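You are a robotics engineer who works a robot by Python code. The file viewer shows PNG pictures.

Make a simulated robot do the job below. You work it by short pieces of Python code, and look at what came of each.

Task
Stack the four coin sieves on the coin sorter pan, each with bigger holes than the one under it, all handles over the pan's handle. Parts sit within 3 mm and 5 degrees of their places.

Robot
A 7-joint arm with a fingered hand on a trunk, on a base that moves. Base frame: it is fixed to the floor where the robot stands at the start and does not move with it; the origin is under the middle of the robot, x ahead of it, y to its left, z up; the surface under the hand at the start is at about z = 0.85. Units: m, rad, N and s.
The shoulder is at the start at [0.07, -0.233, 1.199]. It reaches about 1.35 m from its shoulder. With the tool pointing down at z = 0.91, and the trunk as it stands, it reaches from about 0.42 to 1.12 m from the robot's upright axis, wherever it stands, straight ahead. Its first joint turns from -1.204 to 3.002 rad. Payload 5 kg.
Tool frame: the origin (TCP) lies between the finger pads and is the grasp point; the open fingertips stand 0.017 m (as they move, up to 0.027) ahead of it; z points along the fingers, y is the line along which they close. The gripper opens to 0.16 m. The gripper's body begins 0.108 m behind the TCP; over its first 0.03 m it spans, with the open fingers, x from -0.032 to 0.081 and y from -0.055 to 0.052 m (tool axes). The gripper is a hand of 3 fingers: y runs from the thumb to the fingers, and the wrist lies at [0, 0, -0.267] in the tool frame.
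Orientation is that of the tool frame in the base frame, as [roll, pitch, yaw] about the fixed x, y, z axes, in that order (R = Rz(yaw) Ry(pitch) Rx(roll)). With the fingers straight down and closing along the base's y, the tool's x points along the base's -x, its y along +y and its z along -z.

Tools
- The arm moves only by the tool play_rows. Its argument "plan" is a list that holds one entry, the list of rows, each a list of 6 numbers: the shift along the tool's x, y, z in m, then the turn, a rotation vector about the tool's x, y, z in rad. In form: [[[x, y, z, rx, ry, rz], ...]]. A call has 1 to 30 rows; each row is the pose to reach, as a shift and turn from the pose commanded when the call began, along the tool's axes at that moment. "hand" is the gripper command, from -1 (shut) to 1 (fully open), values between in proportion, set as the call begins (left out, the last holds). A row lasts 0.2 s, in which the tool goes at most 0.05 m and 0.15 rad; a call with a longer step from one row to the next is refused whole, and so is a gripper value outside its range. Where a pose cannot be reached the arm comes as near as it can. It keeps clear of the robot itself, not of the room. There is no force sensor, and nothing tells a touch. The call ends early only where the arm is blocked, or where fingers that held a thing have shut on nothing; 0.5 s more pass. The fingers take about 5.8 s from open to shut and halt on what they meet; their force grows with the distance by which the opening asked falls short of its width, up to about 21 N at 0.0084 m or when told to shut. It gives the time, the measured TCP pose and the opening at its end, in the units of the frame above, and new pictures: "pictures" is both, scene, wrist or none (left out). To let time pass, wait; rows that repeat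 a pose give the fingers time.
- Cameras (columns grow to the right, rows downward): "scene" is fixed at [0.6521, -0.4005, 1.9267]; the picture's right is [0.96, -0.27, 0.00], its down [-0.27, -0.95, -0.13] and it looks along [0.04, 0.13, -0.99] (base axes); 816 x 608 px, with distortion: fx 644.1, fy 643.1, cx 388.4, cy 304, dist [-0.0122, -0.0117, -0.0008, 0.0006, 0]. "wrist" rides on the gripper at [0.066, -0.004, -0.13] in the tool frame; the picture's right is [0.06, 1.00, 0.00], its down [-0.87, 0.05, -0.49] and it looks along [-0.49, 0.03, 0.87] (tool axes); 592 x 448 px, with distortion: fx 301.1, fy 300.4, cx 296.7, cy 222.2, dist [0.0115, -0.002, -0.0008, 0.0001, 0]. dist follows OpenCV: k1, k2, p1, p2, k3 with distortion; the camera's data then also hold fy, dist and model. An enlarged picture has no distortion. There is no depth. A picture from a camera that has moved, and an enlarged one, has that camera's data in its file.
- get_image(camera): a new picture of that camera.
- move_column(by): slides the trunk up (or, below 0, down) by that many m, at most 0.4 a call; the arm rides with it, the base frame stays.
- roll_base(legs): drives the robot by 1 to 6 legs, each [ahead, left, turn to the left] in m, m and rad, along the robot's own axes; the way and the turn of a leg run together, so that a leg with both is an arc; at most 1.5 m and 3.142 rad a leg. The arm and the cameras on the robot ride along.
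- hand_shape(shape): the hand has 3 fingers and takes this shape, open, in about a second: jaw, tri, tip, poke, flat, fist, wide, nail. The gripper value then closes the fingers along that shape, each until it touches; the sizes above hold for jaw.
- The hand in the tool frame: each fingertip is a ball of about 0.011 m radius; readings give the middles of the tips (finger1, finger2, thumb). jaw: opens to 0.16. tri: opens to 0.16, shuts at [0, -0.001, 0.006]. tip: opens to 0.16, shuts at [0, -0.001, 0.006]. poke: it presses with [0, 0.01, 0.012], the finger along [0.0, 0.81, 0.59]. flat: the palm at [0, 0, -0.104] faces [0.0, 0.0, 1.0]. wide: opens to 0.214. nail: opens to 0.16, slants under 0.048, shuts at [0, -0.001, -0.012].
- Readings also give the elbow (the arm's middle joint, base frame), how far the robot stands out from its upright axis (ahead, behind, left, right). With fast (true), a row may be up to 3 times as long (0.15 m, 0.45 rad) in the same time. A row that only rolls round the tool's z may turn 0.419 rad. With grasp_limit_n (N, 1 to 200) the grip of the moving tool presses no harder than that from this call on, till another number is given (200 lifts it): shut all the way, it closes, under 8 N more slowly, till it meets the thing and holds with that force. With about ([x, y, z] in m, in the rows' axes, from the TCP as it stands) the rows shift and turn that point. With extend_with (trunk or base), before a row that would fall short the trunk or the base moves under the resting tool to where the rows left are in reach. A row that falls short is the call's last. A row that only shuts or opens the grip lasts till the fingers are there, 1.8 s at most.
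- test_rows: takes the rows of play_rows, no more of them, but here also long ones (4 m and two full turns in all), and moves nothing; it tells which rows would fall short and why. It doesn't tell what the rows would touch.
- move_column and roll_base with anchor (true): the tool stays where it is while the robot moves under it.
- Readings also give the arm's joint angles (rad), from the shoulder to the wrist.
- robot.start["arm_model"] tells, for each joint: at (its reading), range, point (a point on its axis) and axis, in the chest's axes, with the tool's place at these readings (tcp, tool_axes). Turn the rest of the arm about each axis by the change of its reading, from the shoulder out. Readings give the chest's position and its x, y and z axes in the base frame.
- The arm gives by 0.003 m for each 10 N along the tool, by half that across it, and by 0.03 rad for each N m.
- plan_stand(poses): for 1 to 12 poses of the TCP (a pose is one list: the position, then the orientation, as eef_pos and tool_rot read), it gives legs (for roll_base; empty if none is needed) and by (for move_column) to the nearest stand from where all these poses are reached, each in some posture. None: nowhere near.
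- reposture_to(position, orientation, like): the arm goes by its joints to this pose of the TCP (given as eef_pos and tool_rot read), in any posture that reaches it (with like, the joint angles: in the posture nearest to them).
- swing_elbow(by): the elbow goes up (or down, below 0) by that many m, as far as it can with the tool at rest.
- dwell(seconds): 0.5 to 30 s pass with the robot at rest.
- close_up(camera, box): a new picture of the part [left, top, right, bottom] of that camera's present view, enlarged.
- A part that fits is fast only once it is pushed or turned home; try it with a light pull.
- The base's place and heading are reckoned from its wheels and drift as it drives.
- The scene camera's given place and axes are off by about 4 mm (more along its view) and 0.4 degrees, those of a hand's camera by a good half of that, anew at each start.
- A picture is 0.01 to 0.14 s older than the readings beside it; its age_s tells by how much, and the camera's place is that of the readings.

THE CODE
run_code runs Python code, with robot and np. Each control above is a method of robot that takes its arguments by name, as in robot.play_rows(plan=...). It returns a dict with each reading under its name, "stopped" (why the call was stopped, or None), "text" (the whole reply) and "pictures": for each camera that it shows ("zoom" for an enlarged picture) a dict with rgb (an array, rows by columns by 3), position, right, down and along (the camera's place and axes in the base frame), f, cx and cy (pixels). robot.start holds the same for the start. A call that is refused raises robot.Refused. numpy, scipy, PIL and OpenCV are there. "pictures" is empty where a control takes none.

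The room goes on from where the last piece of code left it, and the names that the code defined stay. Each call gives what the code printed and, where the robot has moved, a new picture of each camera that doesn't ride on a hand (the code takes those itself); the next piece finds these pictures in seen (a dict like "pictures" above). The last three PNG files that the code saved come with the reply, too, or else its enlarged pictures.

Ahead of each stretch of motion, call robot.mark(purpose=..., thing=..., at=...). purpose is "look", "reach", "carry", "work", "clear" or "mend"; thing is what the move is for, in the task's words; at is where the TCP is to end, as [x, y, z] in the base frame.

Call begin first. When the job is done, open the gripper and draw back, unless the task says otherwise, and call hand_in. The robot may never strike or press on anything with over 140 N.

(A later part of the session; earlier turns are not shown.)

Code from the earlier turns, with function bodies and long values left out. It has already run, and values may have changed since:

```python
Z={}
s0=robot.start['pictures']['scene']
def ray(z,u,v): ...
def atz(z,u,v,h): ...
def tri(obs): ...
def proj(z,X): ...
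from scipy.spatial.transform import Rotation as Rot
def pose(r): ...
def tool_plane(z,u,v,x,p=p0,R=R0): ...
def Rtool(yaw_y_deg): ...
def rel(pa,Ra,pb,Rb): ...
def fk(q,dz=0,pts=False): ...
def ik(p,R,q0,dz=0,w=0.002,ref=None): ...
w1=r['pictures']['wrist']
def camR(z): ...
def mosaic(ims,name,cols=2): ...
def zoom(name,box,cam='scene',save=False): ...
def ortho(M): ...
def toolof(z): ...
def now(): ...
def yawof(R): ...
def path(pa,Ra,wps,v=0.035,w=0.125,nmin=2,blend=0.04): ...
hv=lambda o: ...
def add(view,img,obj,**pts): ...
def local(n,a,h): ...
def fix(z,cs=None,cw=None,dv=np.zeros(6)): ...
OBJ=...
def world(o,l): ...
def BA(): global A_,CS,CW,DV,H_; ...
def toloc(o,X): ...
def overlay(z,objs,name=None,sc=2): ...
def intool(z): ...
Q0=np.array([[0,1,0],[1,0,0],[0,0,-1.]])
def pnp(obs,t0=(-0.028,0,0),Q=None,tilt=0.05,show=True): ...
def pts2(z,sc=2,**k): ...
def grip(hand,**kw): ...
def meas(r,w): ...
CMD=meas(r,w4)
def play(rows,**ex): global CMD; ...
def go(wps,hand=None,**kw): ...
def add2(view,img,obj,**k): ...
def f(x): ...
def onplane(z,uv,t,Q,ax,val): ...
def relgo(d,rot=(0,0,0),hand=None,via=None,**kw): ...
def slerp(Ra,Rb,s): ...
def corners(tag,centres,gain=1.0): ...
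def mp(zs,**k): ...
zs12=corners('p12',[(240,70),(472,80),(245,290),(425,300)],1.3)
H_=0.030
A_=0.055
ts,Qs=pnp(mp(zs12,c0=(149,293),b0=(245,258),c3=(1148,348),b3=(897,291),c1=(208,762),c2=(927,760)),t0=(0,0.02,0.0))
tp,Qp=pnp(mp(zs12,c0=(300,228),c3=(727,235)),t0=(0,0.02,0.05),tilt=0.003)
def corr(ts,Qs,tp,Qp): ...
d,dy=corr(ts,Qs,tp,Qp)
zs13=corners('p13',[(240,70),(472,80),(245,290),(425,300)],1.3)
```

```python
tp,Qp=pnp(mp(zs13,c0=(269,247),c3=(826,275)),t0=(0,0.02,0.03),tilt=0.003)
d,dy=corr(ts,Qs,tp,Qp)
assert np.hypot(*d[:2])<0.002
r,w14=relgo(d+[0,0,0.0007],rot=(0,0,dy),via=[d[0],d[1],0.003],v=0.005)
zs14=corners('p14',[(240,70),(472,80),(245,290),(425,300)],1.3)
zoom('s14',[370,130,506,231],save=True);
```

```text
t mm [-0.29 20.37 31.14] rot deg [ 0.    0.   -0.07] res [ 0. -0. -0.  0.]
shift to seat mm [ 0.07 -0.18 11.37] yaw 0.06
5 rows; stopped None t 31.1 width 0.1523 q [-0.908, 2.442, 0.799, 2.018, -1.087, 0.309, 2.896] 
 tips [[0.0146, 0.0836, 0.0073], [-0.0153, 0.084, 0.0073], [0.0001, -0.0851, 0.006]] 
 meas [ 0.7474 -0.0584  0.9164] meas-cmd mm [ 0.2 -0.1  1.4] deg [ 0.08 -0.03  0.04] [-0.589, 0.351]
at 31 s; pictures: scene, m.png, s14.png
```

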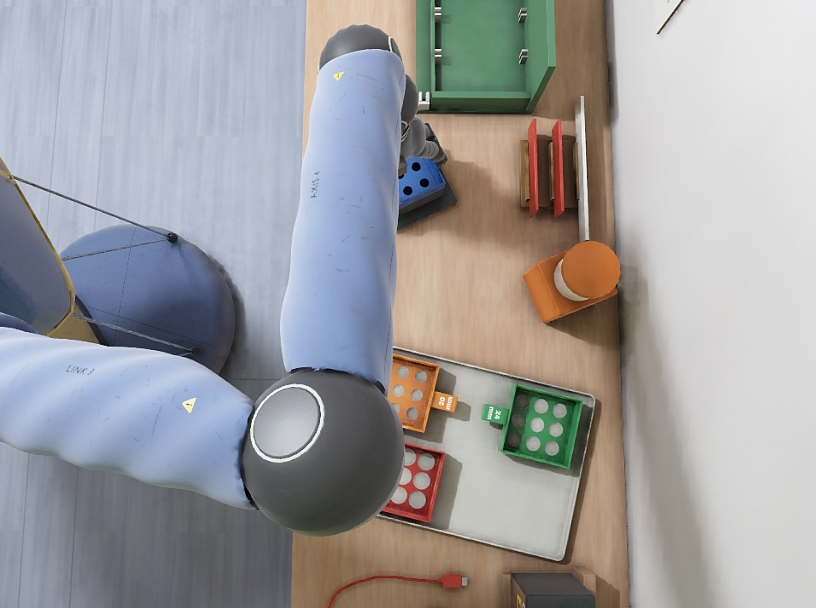

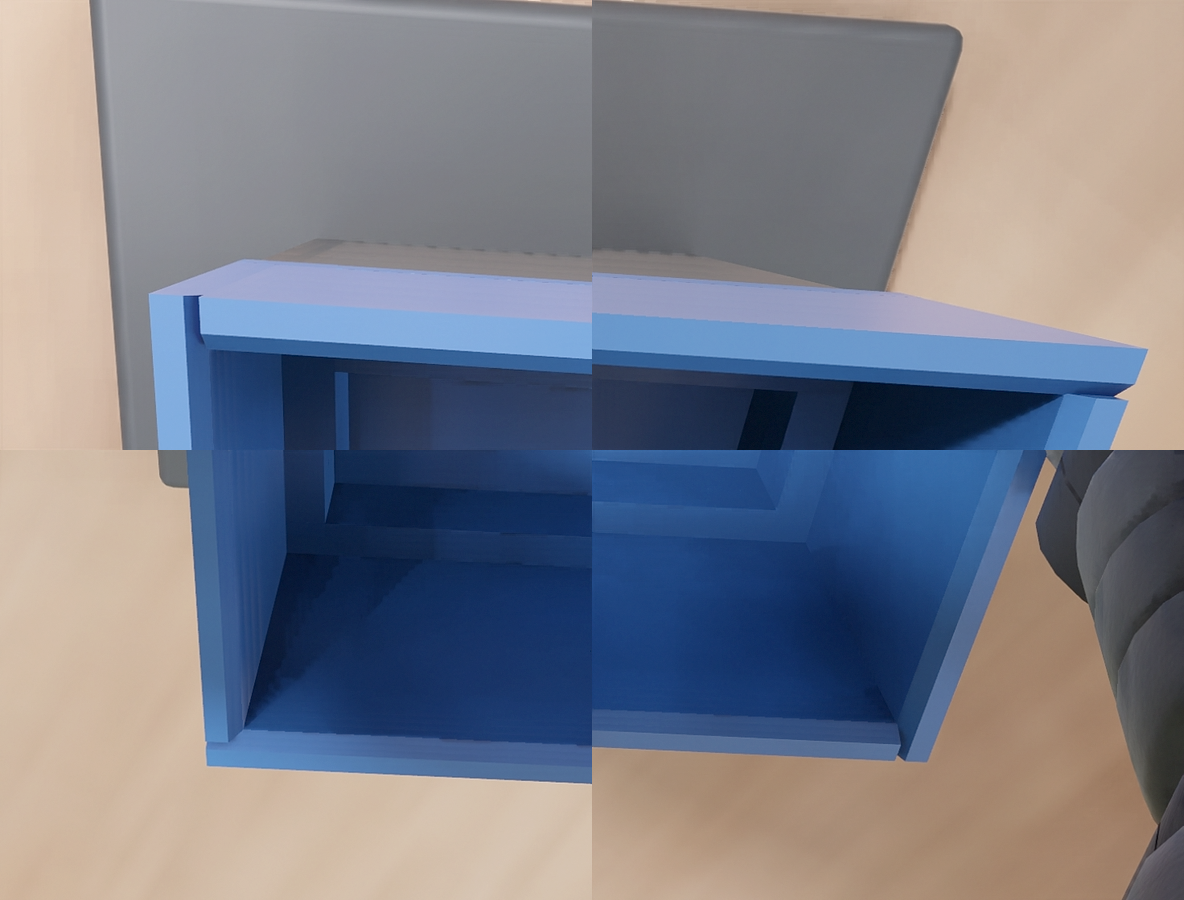

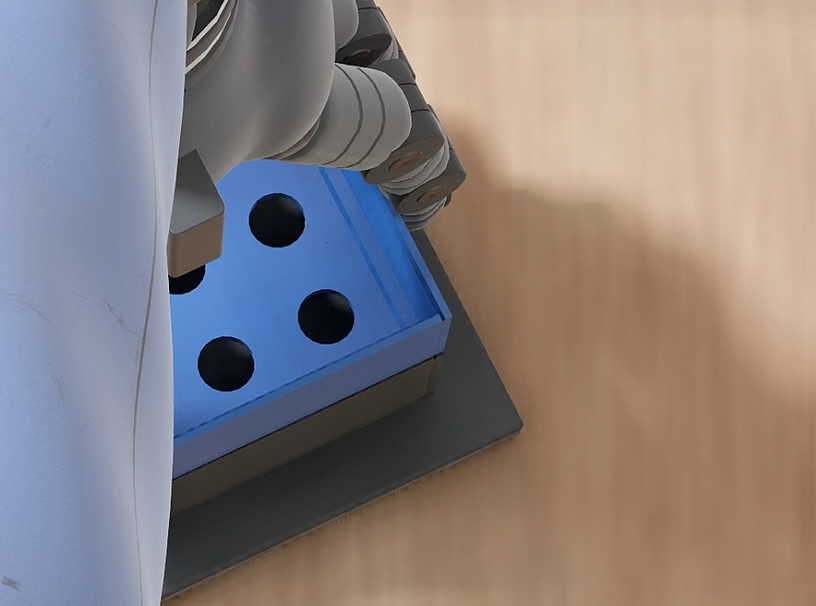

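```python
SEAT1=(CMD[0].copy(),CMD[1].copy(),ts.copy(),Qs.copy())
robot.mark(purpose='clear',thing='16 mm coin sieve',at=[float(a) for a in CMD[0]+[0,0,0.05]])
r,w=grip(1)
Rg=Rtool(np.degrees(OBJ['orange'][3]));pg=world(OBJ['orange'],[-0.0195,0,-0.0095])
print('tray rim',toloc(OBJ['orange'],atz(fix(Z['orange']),125,250,0.8655)))
robot.mark(purpose='reach',thing='20 mm coin sieve',at=[float(a) for a in pg])
p,R=CMD
r,w15=go([(p+[0,0,0.07],R),(pg+[0,0,0.10],Rg),(pg+[0,0,0.048],Rg)],v=0.03,w=0.14)
overlay(w15,[OBJ['orange']],'w.png');zoom('s15',[325,120,461,221],save=True);
```

```text
None 32.0 0.1586 [[0.0151, 0.0868, 0.0068], [-0.0157, 0.0866, 0.0071], [-0.0005, -0.0898, 0.0063]] [0.7473, -0.0591, 0.9143] [ 0.7486 -0.059   0.9146]
tray rim [ 0.0833  0.0023 -0.0262]
22 rows; stopped None t 36.9 width 0.1596 q [-0.18, 2.054, -0.005, 2.121, -1.143, 0.293, -0.094] 
 tips [[0.0147, 0.0905, 0.0059], [-0.0149, 0.0896, 0.0067], [-0.0004, -0.091, 0.0047]] 
 meas [ 0.6831 -0.4094  0.9307] meas-cmd mm [-1.1 -0.9  0.5] deg [ 0.24 -0.05  0.06] [-0.589, 0.351]
at 37 s; pictures: scene, w.png, s15.png
```

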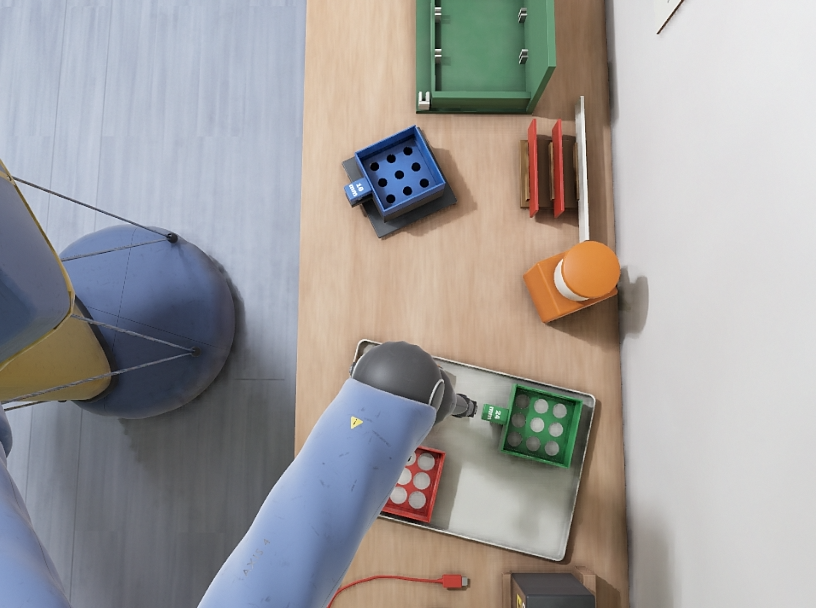

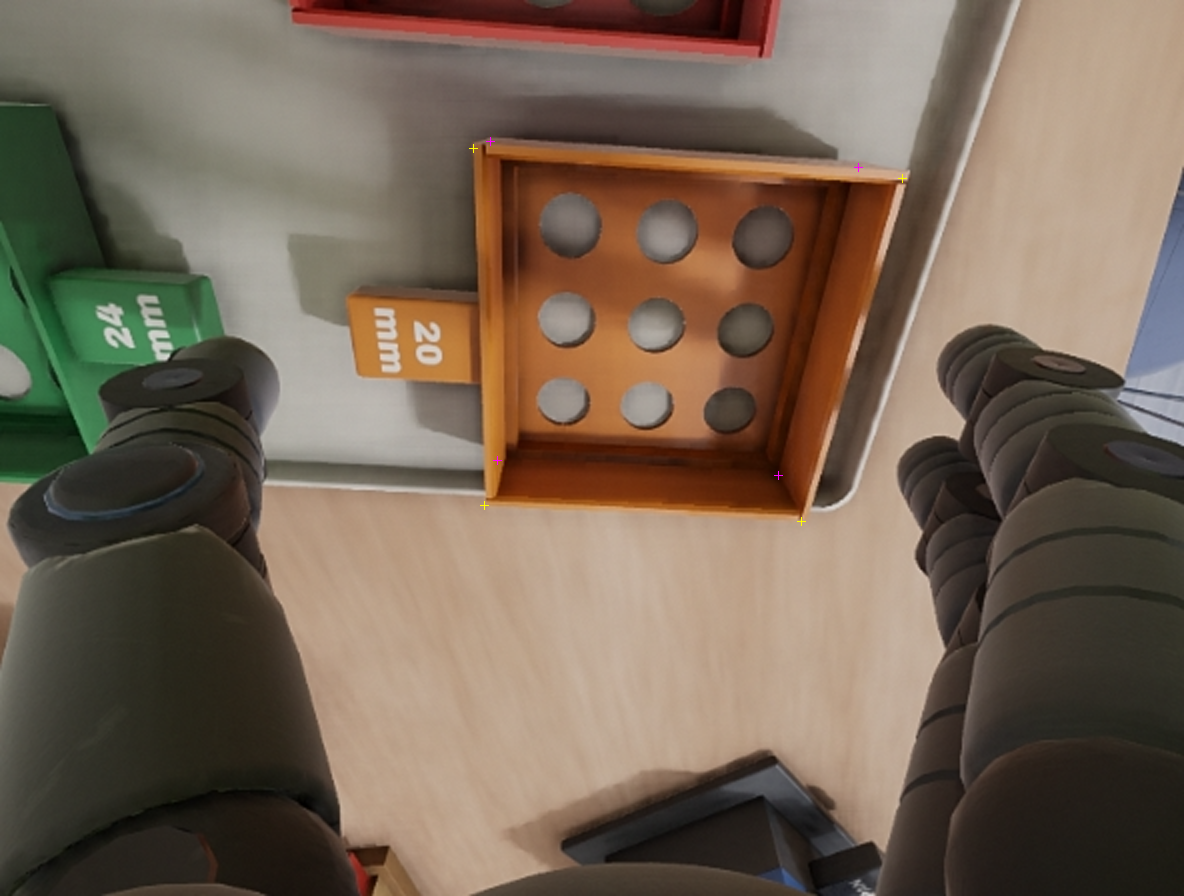

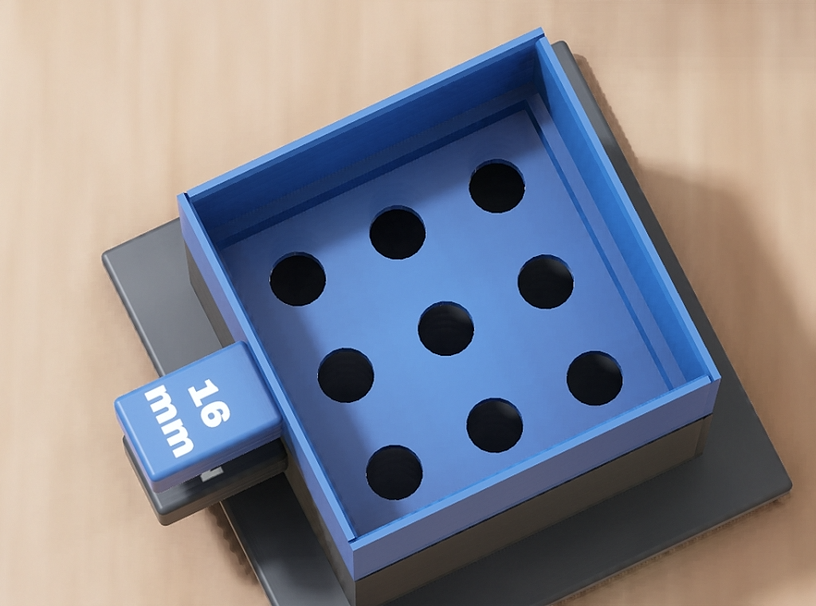

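```python
t,Q=pnp(pts2(w15,c0=(474,143),c1=(486,505),c2=(806,519),c3=(909,173),b0=(492,138)),t0=(0,0.02,0.04))
d=t-np.array([0,0.0195,-0.0098]);yw=np.degrees(Rot.from_matrix(Q@Q0.T).as_rotvec()[2])
r,w16=relgo(d,rot=(0,0,yw),via=[d[0],d[1],0.02],v=0.014)
overlay(w16,[],'w.png');
```

```text
t mm [ 0.41 19.65 38.46] rot deg [0.39 0.21 0.04] res [ 0.3  0.3  0.2 -0.1 -0.1  0.4 -0.2 -0.2 -0.2 -0.4]
6 rows; stopped None t 38.3 width 0.1596 q [-0.269, 2.023, 0.002, 2.117, -1.098, 0.22, -0.089] 
 tips [[0.0147, 0.0905, 0.0059], [-0.0149, 0.0896, 0.0067], [-0.0004, -0.091, 0.0047]] 
 meas [ 0.6848 -0.4105  0.8812] meas-cmd mm [ 1.2 -1.5 -0.8] deg [0.05 0.03 0.02] [-0.589, 0.351]
at 38 s; pictures: scene, w.png
```

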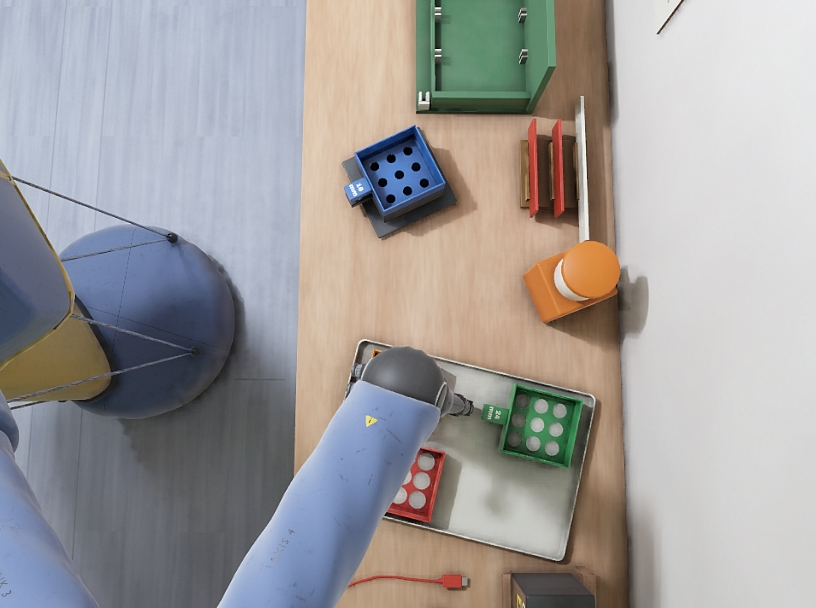

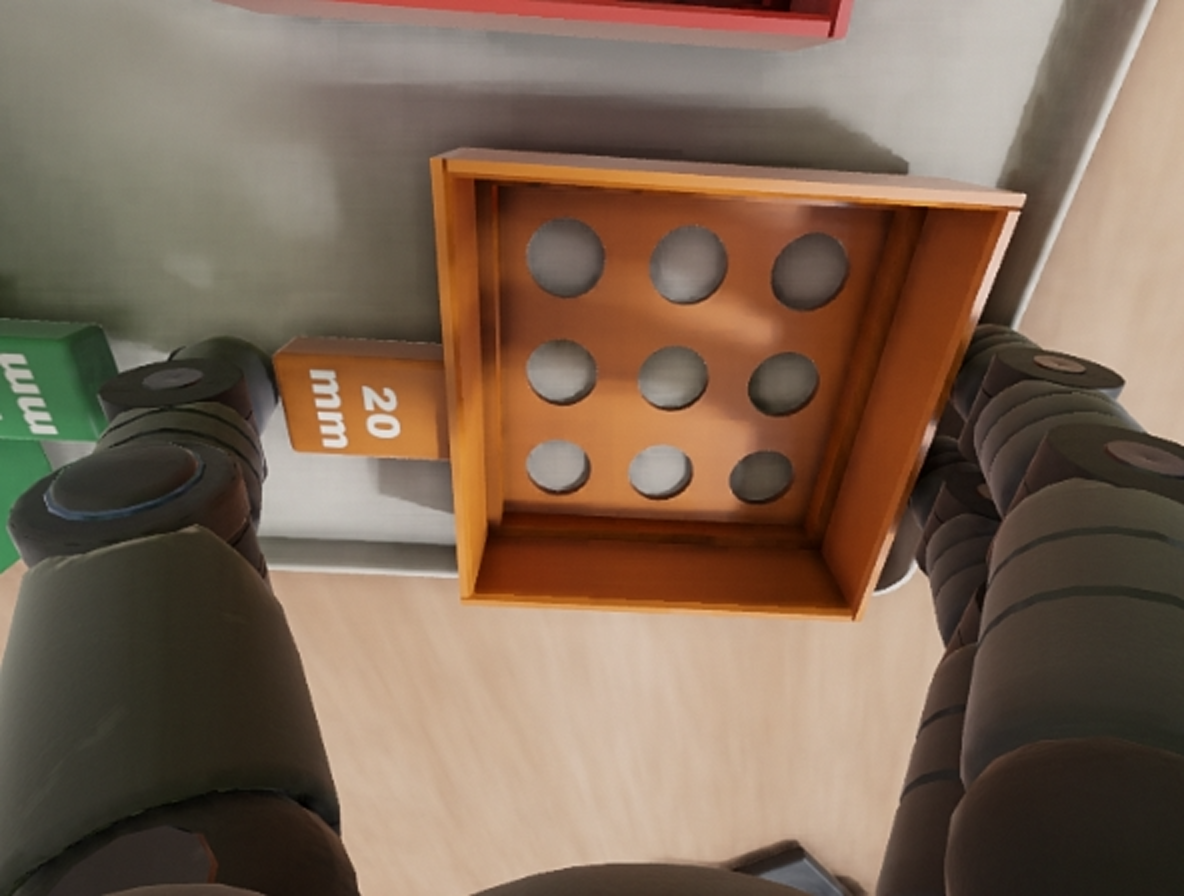

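```python
r,w17=grip(hv(0.134),grasp_limit_n=14)
pp=SEAT1[0]+[0,0,0.0305];Rp=SEAT1[1];print(pp,yawof(Rp))
robot.mark(purpose='carry',thing='20 mm coin sieve',at=[float(a) for a in pp])
p,R=CMD
r,w18=go([(p+[0,0,0.06],R),(np.array([0.71,-0.26,0.955]),slerp(R,Rp,0.55))],v=0.02,w=0.12,blend=0.02)
mosaic([w17['rgb'],w18['rgb'],np.abs(w17['rgb'].astype(int)-w18['rgb']).astype(np.uint8)],'m.png')
```

```text
None 39.4 0.151 [[0.0144, 0.0825, 0.0077], [-0.0152, 0.0823, 0.0073], [0.0007, -0.085, 0.0052]] [0.6842, -0.4102, 0.8827] [ 0.6846 -0.4089  0.8819]
[ 0.7472 -0.0583  0.9459] 9.917863952736104
16 rows; stopped None t 43.0 width 0.1489 q [-0.506, 2.213, 0.389, 2.14, -1.091, 0.346, 1.531] 
 tips [[0.0148, 0.0831, 0.0079], [-0.0152, 0.0823, 0.0073], [0.0007, -0.085, 0.0052]] 
 meas [ 0.7107 -0.2595  0.9543] meas-cmd mm [ 0.7  0.5 -0.7] deg [-0.1   0.07  0.23] [-0.589, 0.351]
at 43 s; pictures: scene, m.png
```

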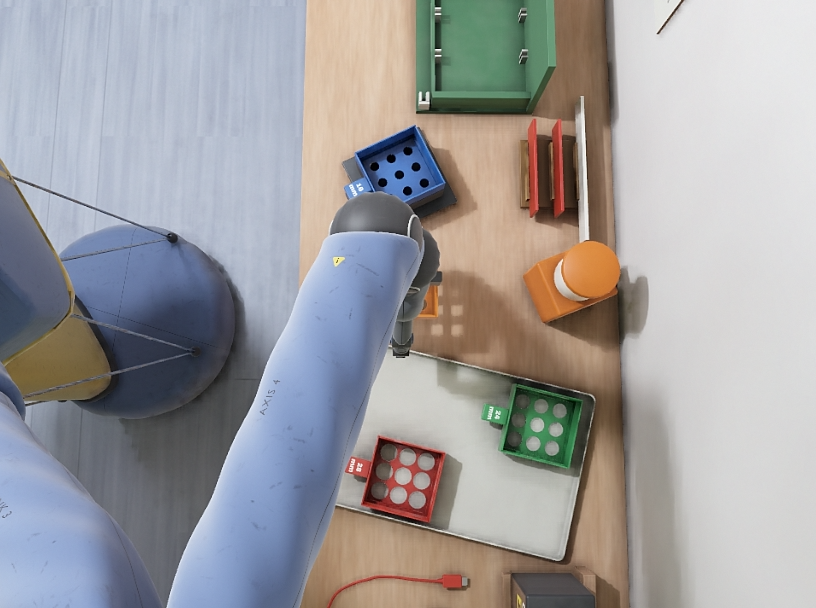

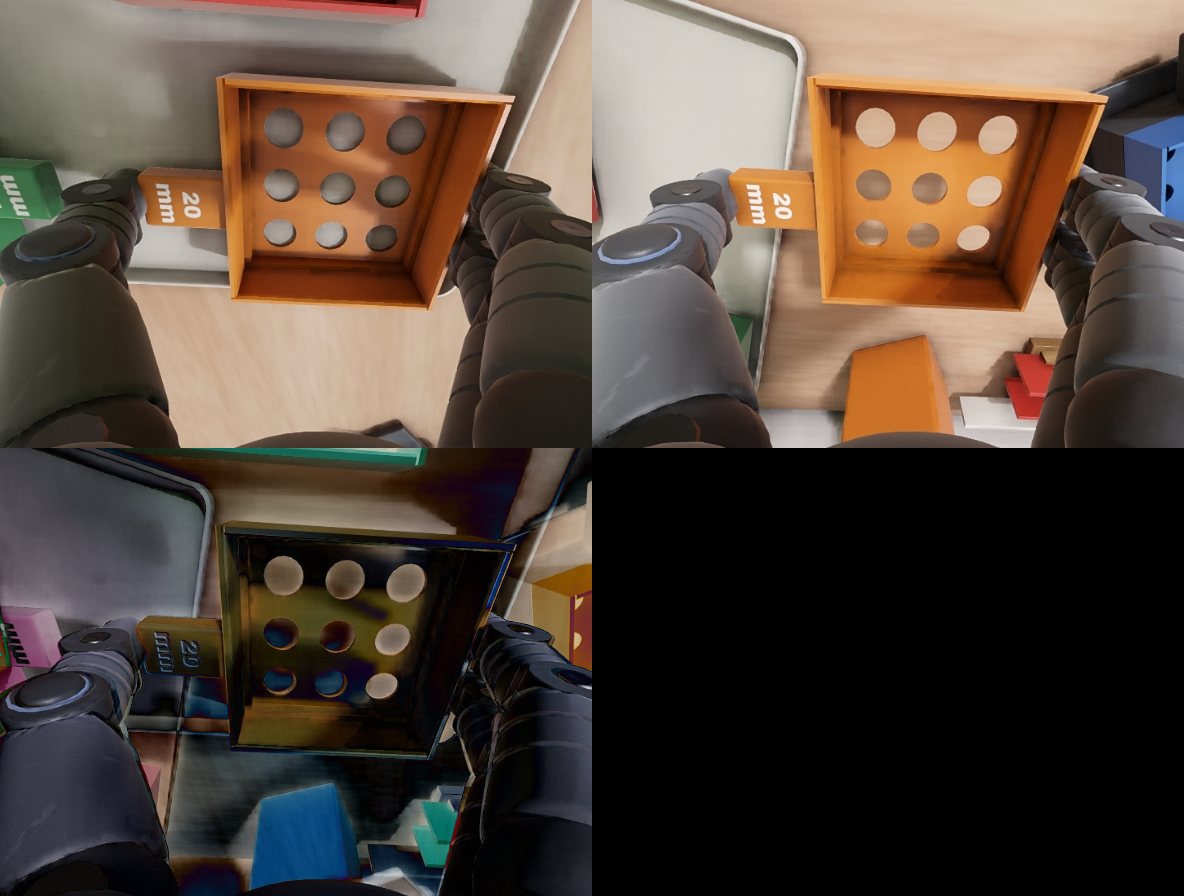

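```python
p,R=CMD
r,w19=go([(p+[0.004,0.03,0.028],slerp(R,Rp,0.2)),(pp+[-0.003,-0.025,0.036],Rp),(pp+[0,0,0.018],Rp)],v=0.02,w=0.12,blend=0.02)
zs=corners('p19',[(240,70),(472,80),(245,290),(425,300)],1.3);overlay(w19,[],'w.png',1);
```

```text
13 rows; stopped None t 46.0 width 0.1489 q [-0.834, 2.449, 0.801, 2.012, -1.117, 0.382, 2.883] 
 tips [[0.0148, 0.0831, 0.0079], [-0.0152, 0.0823, 0.0073], [0.0007, -0.085, 0.0052]] 
 meas [ 0.7481 -0.0584  0.9628] meas-cmd mm [ 0.9 -0.1 -1.1] deg [-0.11  0.05  0.17] [-0.589, 0.351]
at 46 s; pictures: scene, m.png, w.png
```

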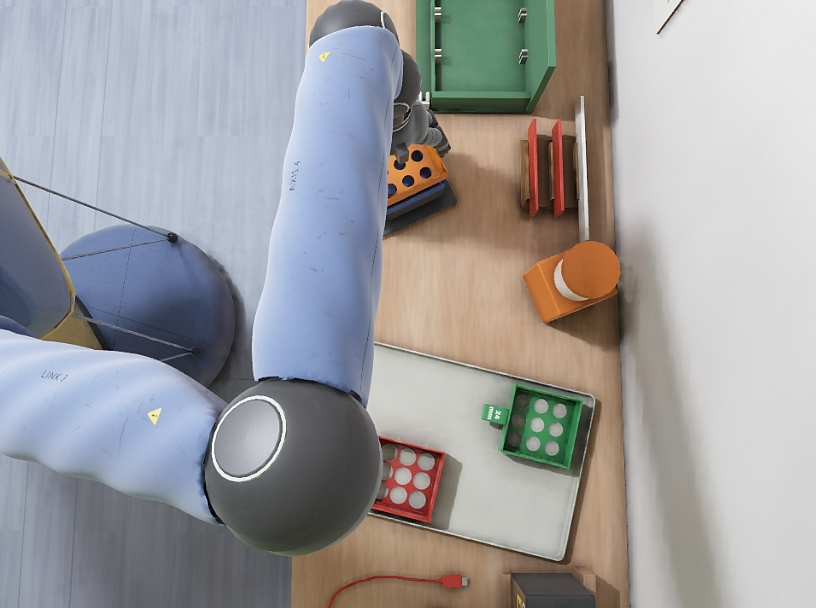

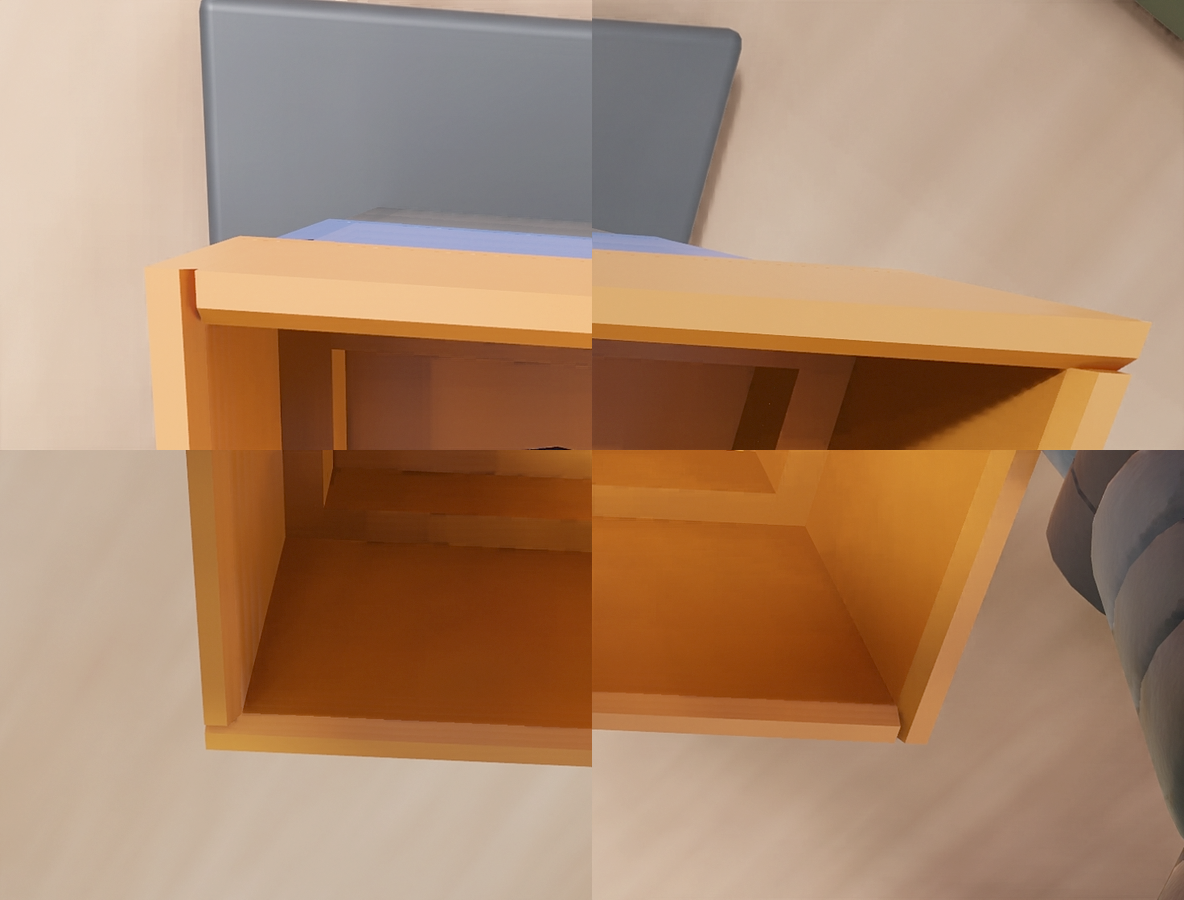

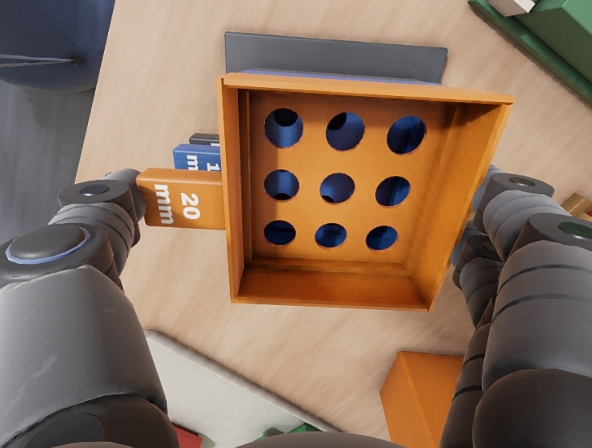

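```python
ts,Qs=pnp(mp(zs,c0=(144,268),b0=(241,236),c3=(1152,322),b3=(900,269),c1=(206,748),c2=(929,744)),t0=(0,0.02,0.0))
tp,Qp=pnp(mp(zs,c0=(280,238),b0=(328,219),b3=(655,236)),t0=(0,0.02,0.04),tilt=0.003)
d,dy=corr(ts,Qs,tp,Qp)
print(proj(intool(zs[1]),np.array([tp+Qp@local('c3',A_,H_)])), CMD[0]+CMD[1]@tp, OBJ['pan'])
```

```text
t mm [ 1.08 20.25 -9.95] rot deg [-0.18  0.13 -0.18] res [ 0.6 -0.4 -0.5  0.6 -1.4 -0.7  2.4 -0.1  0.5  1.1 -1.5 -0. ]
t mm [-0.08 20.16 36.08] rot deg [0.27 0.02 0.13] res [-1.5 -0.   1.9  0.1 -0.1 -0. ]
shift to seat mm [-1.12 -0.19 16.04] yaw 0.31
[[204.5309 268.0399]] [ 0.7674 -0.0549  0.9275] [ 0.7681 -0.0559  0.8966  0.1668]
at 46 s; pictures: none, as the robot has not moved
```

```python
r,w20=relgo(d+[0,0,0.001],rot=(0,0,dy),via=[d[0],d[1],0.004],v=0.005)
zs=corners('p20',[(240,70),(472,80),(245,290),(425,300)],1.0)
zoom('s20',[370,130,506,231],save=True);
```

```text
6 rows; stopped None t 47.7 width 0.1489 q [-0.853, 2.447, 0.792, 2.016, -1.1, 0.36, 2.896] 
 tips [[0.0148, 0.0831, 0.0079], [-0.0152, 0.0823, 0.0073], [0.0007, -0.085, 0.0052]] 
 meas [ 0.7476 -0.0596  0.9468] meas-cmd mm [ 0.  -0.1  0.3] deg [ 0.03 -0.05 -0.06] [-0.589, 0.351]
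at 48 s; pictures: scene, m.png, s20.png
```

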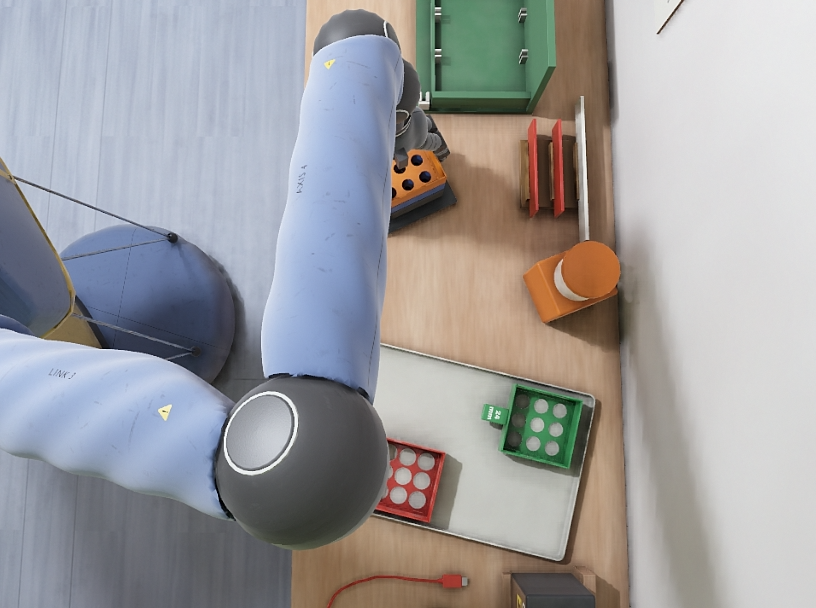

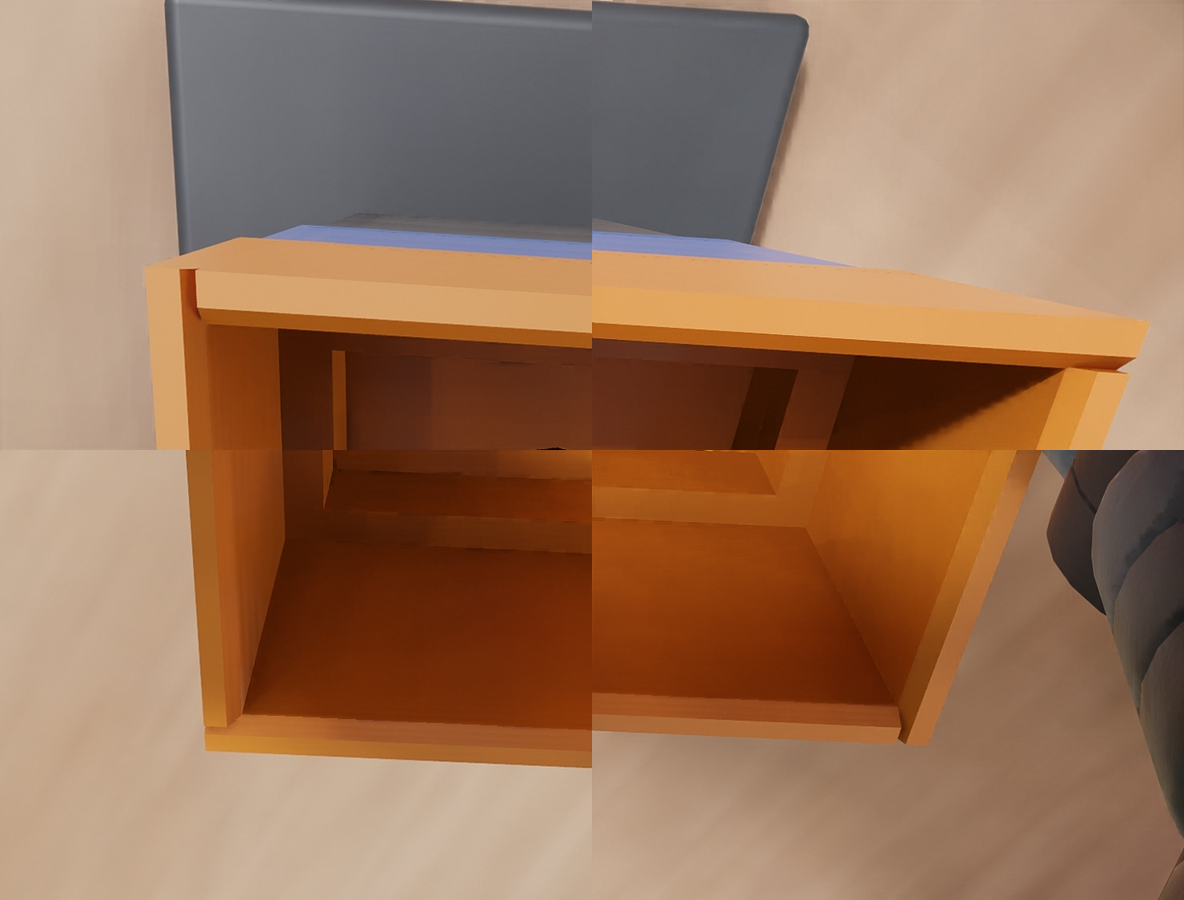

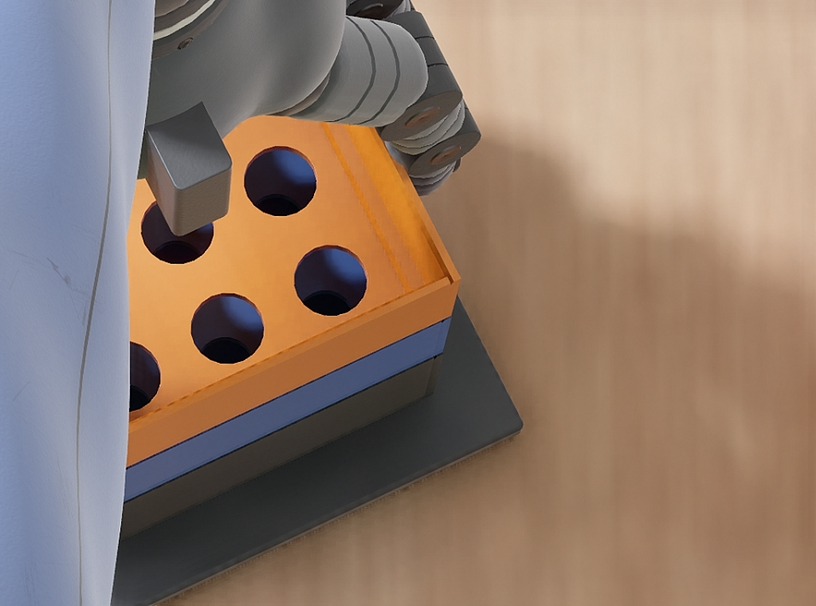

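```python
s0['cam']='scene';w1['cam']='wrist';sf=fix(s0);wf=fix(w1)
for a,b in [((524,273),(358,333)),((545,323),(304,331))]: print(tri([(sf,*a),(wf,*b)]))
print(atz(wf,305,283,0.85),atz(wf,349,291,0.85))
print('tray rim',toloc(OBJ['green'],atz(fix(Z['green']),742,350,0.8655)))
print('tray rim red',toloc(OBJ['red'],atz(fix(Z['red']),10,170,0.8655)))
zoom('ot',[500,220,650,340],save=True);
```

```text
(array([ 0.8981, -0.2848,  0.9768]), [np.float64(0.0035022834671645784), np.float64(0.0035022834671646526)])
(array([ 0.9016, -0.3702,  0.996 ]), [np.float64(0.007408205849574472), np.float64(0.007408205849574382)])
[ 0.9363 -0.3591  0.85  ] [ 0.9246 -0.2702  0.85  ]
tray rim [ 0.0827  0.0065 -0.0264]
tray rim red [-0.1206  0.0032 -0.0261]
at 48 s; pictures: ot.png
```

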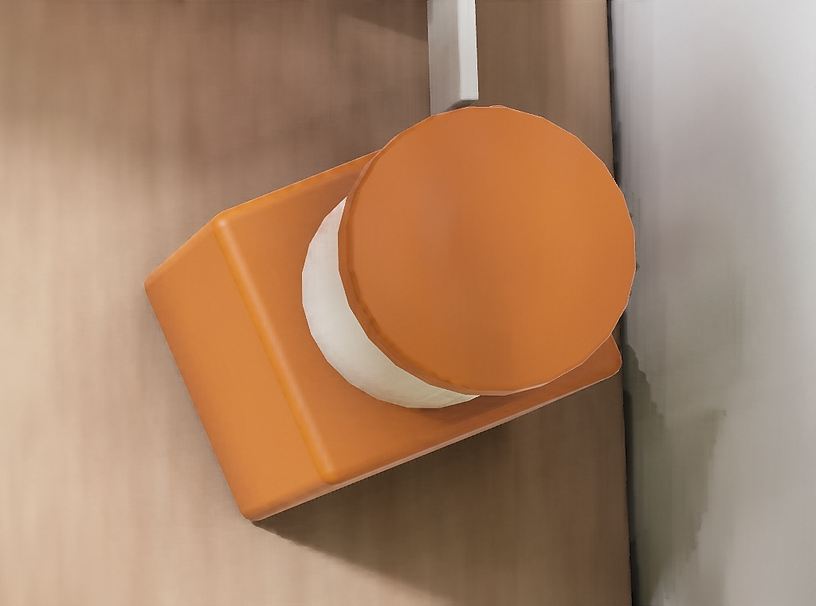

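```python
SEAT2=(CMD[0].copy(),CMD[1].copy(),ts.copy(),Qs.copy())
robot.mark(purpose='clear',thing='20 mm coin sieve',at=[float(a) for a in CMD[0]+[0,0,0.05]])
r,w=grip(1)
Rg=Rtool(np.degrees(OBJ['green'][3]));pg=world(OBJ['green'],[-0.0195,0,-0.0095])
robot.mark(purpose='reach',thing='24 mm coin sieve',at=[float(a) for a in pg])
p,R=CMD
r,w21=go([(p+[0,0,0.065],R),(np.array([0.775,-0.40,0.995]),slerp(R,Rg,0.7)),(pg+[0,0,0.085],Rg),(pg+[0,0,0.048],Rg)],v=0.034,w=0.14)
overlay(w21,[],'w.png');zoom('s21',[325,115,461,216],save=True);
```

```text
None 48.8 0.1601 [[0.0152, 0.09, 0.0067], [-0.0153, 0.0898, 0.0065], [0.0, -0.091, 0.0057]] [0.7479, -0.0604, 0.9473] [ 0.7474 -0.0587  0.9469]
18 rows; stopped None t 52.9 width 0.1601 q [-0.548, 2.084, 0.236, 1.607, -1.182, 0.41, 2.71] 
 tips [[0.0152, 0.09, 0.0067], [-0.0154, 0.0912, 0.0064], [0.0005, -0.093, 0.0049]] 
 meas [ 0.8538 -0.5056  0.9299] meas-cmd mm [-0.3 -0.1 -0.5] deg [-0.23  0.07 -0.09] [-0.589, 0.351]
at 53 s; pictures: scene, w.png, s21.png
```

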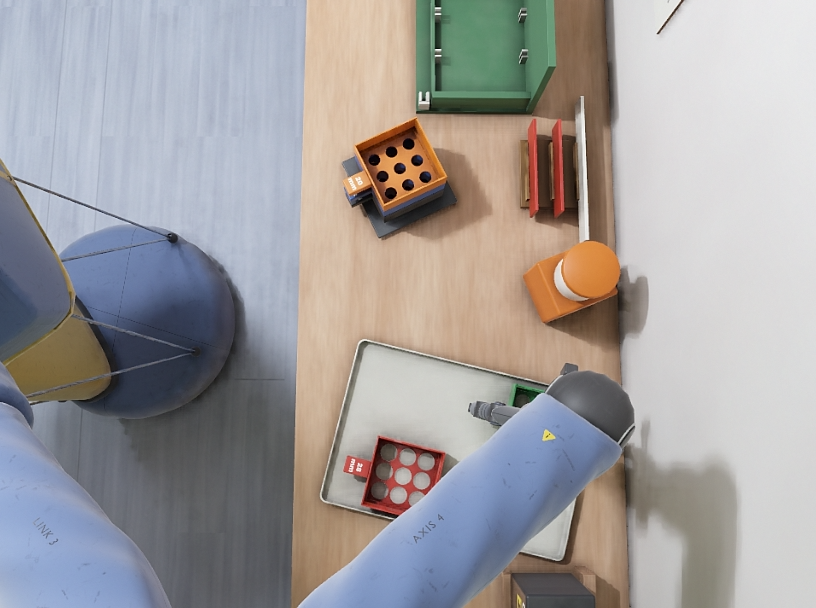

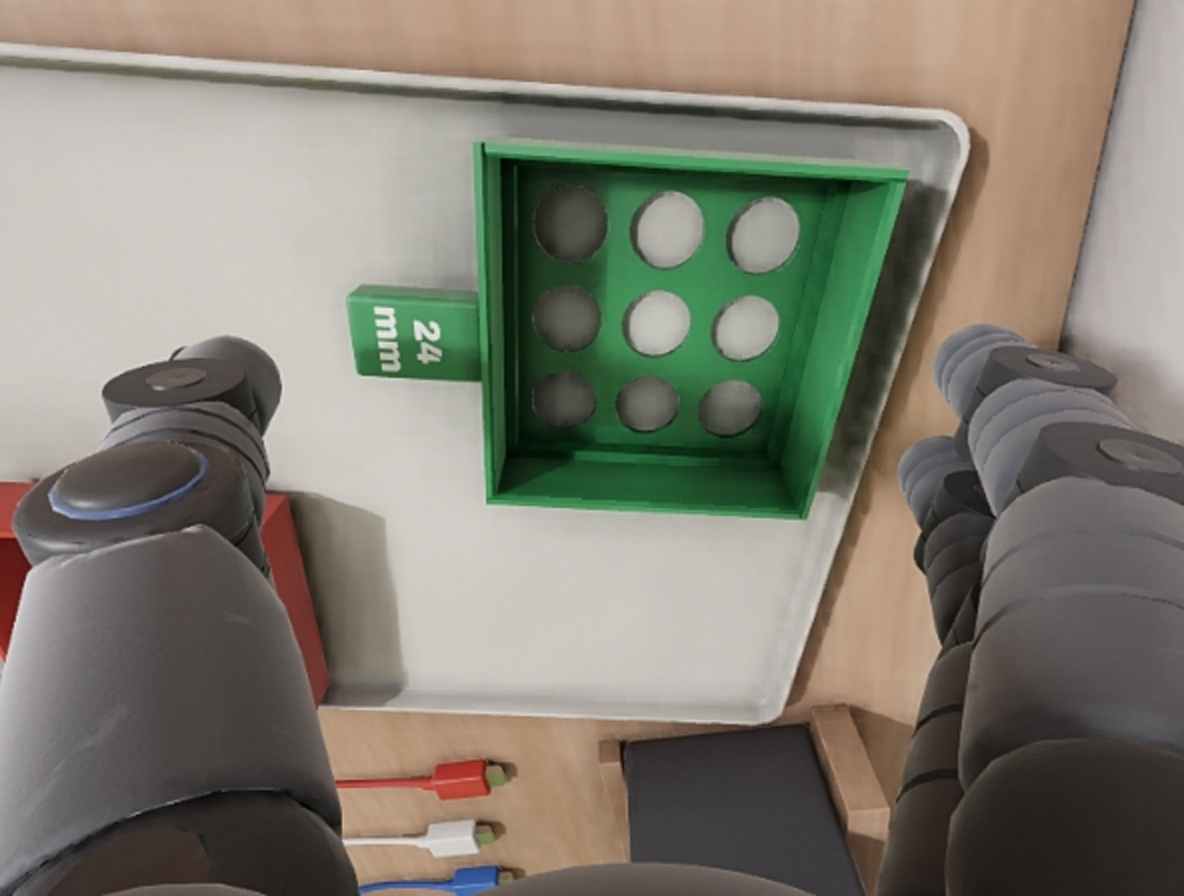

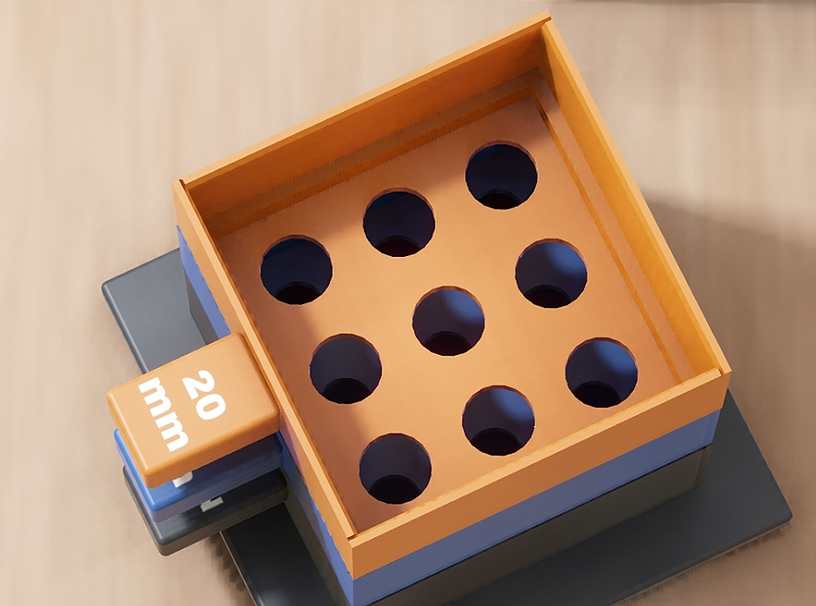

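```python
t,Q=pnp(pts2(w21,c0=(474,142),c1=(487,504),c2=(806,519),c3=(909,171),b0=(492,136)),t0=(0,0.02,0.04))
d=t-np.array([0,0.0195,-0.0098]);yw=np.degrees(Rot.from_matrix(Q@Q0.T).as_rotvec()[2])
r,w22=relgo(d,rot=(0,0,yw),via=[d[0],d[1],0.02],v=0.014)
overlay(w22,[],'w.png');
```

```text
t mm [ 0.74 19.63 38.55] rot deg [ 0.21  0.22 -0.02] res [ 0.2  0.1 -0.2 -0.2  0.1  0.   0.  -0.  -0.2  0. ]
6 rows; stopped None t 54.4 width 0.1601 q [-0.618, 2.065, 0.244, 1.614, -1.122, 0.368, 2.733] 
 tips [[0.0152, 0.09, 0.0067], [-0.0154, 0.0912, 0.0064], [0.0005, -0.093, 0.0049]] 
 meas [ 0.8542 -0.5053  0.8821] meas-cmd mm [-0.3 -0.3  0.2] deg [-0.12  0.02 -0.08] [-0.589, 0.351]
at 54 s; pictures: scene, w.png
```

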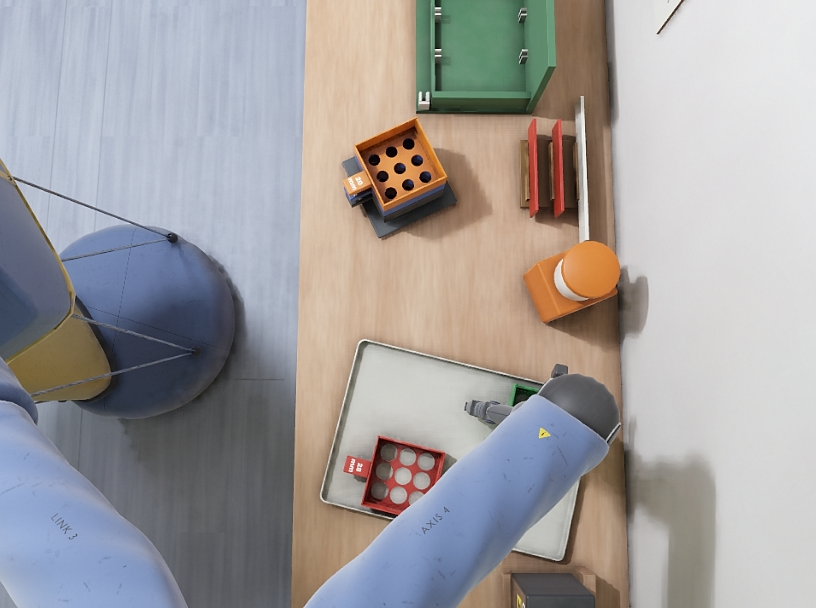

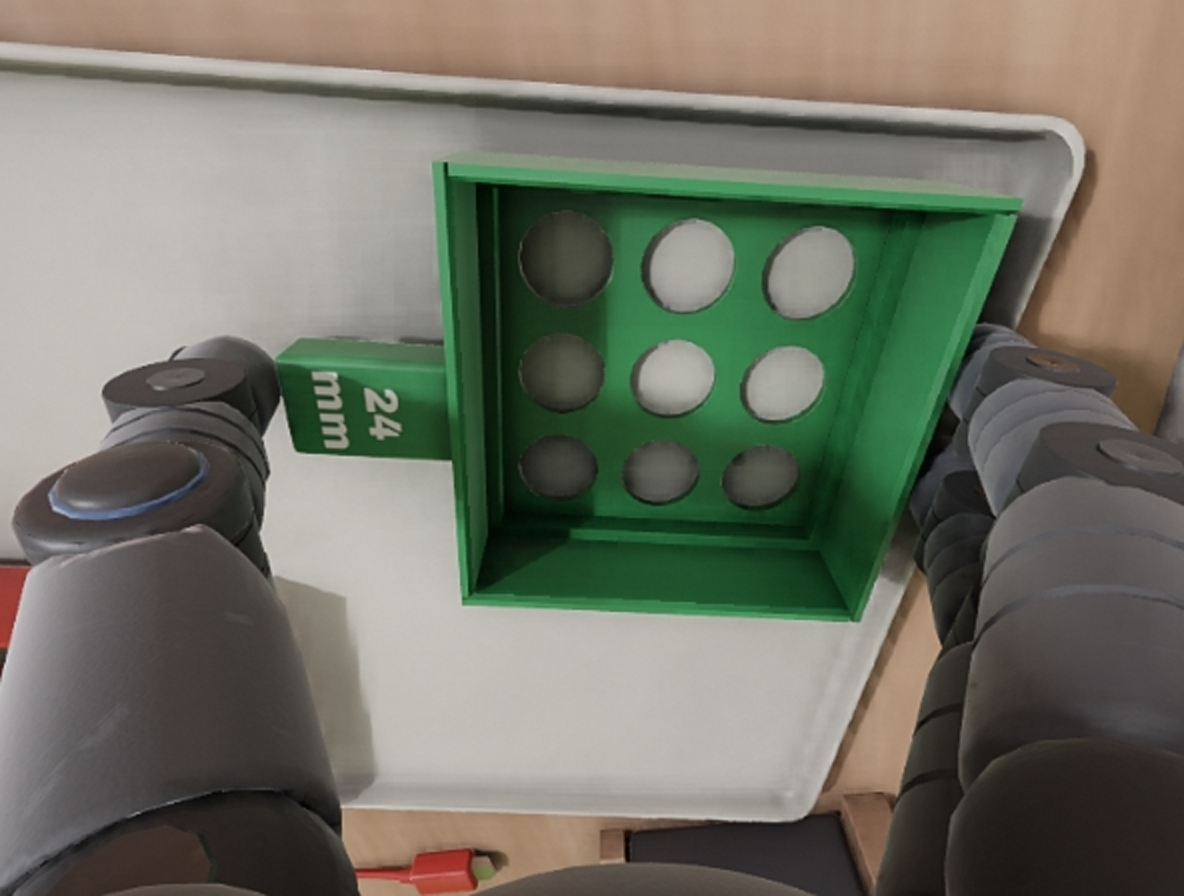

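```python
r,w23=grip(hv(0.134),grasp_limit_n=14);assert r['width']>0.144
pp=SEAT2[0]+SEAT2[1]@[0.0008,0,0]+[0,0,0.030];Rp=SEAT2[1];print(pp,yawof(Rp))
robot.mark(purpose='carry',thing='24 mm coin sieve',at=[float(a) for a in pp])
p,R=CMD
r,w24=go([(p+[0,0,0.055],R),(np.array([0.775,-0.40,0.965]),slerp(R,Rp,0.3)),(np.array([0.758,-0.22,1.012]),slerp(R,Rp,0.7)),(pp+[0,-0.022,0.036],Rp),(pp+[0,0,0.018],Rp)],v=0.0205,w=0.12,blend=0.025)
zs=corners('p24',[(240,70),(472,80),(245,290),(425,300)],1.0);overlay(w24,[],'w.png',1);
```

```text
None 55.5 0.1508 [[0.0156, 0.0839, 0.0084], [-0.0154, 0.0831, 0.0074], [-0.0005, -0.0863, 0.0058]] [0.8542, -0.5053, 0.8822] [ 0.8546 -0.5053  0.8824]
[ 0.7474 -0.0587  0.9766] 9.639056013609329
28 rows; stopped None t 61.6 width 0.1488 q [-0.808, 2.435, 0.838, 2.005, -1.164, 0.421, 2.878] 
 tips [[0.0147, 0.0835, 0.0069], [-0.0147, 0.0837, 0.007], [-0.0004, -0.0853, 0.0054]] 
 meas [ 0.7465 -0.0583  0.9944] meas-cmd mm [-0.9  0.4 -0.2] deg [ 0.26 -0.04 -0.03] [-0.589, 0.351]
at 62 s; pictures: scene, m.png, w.png
```

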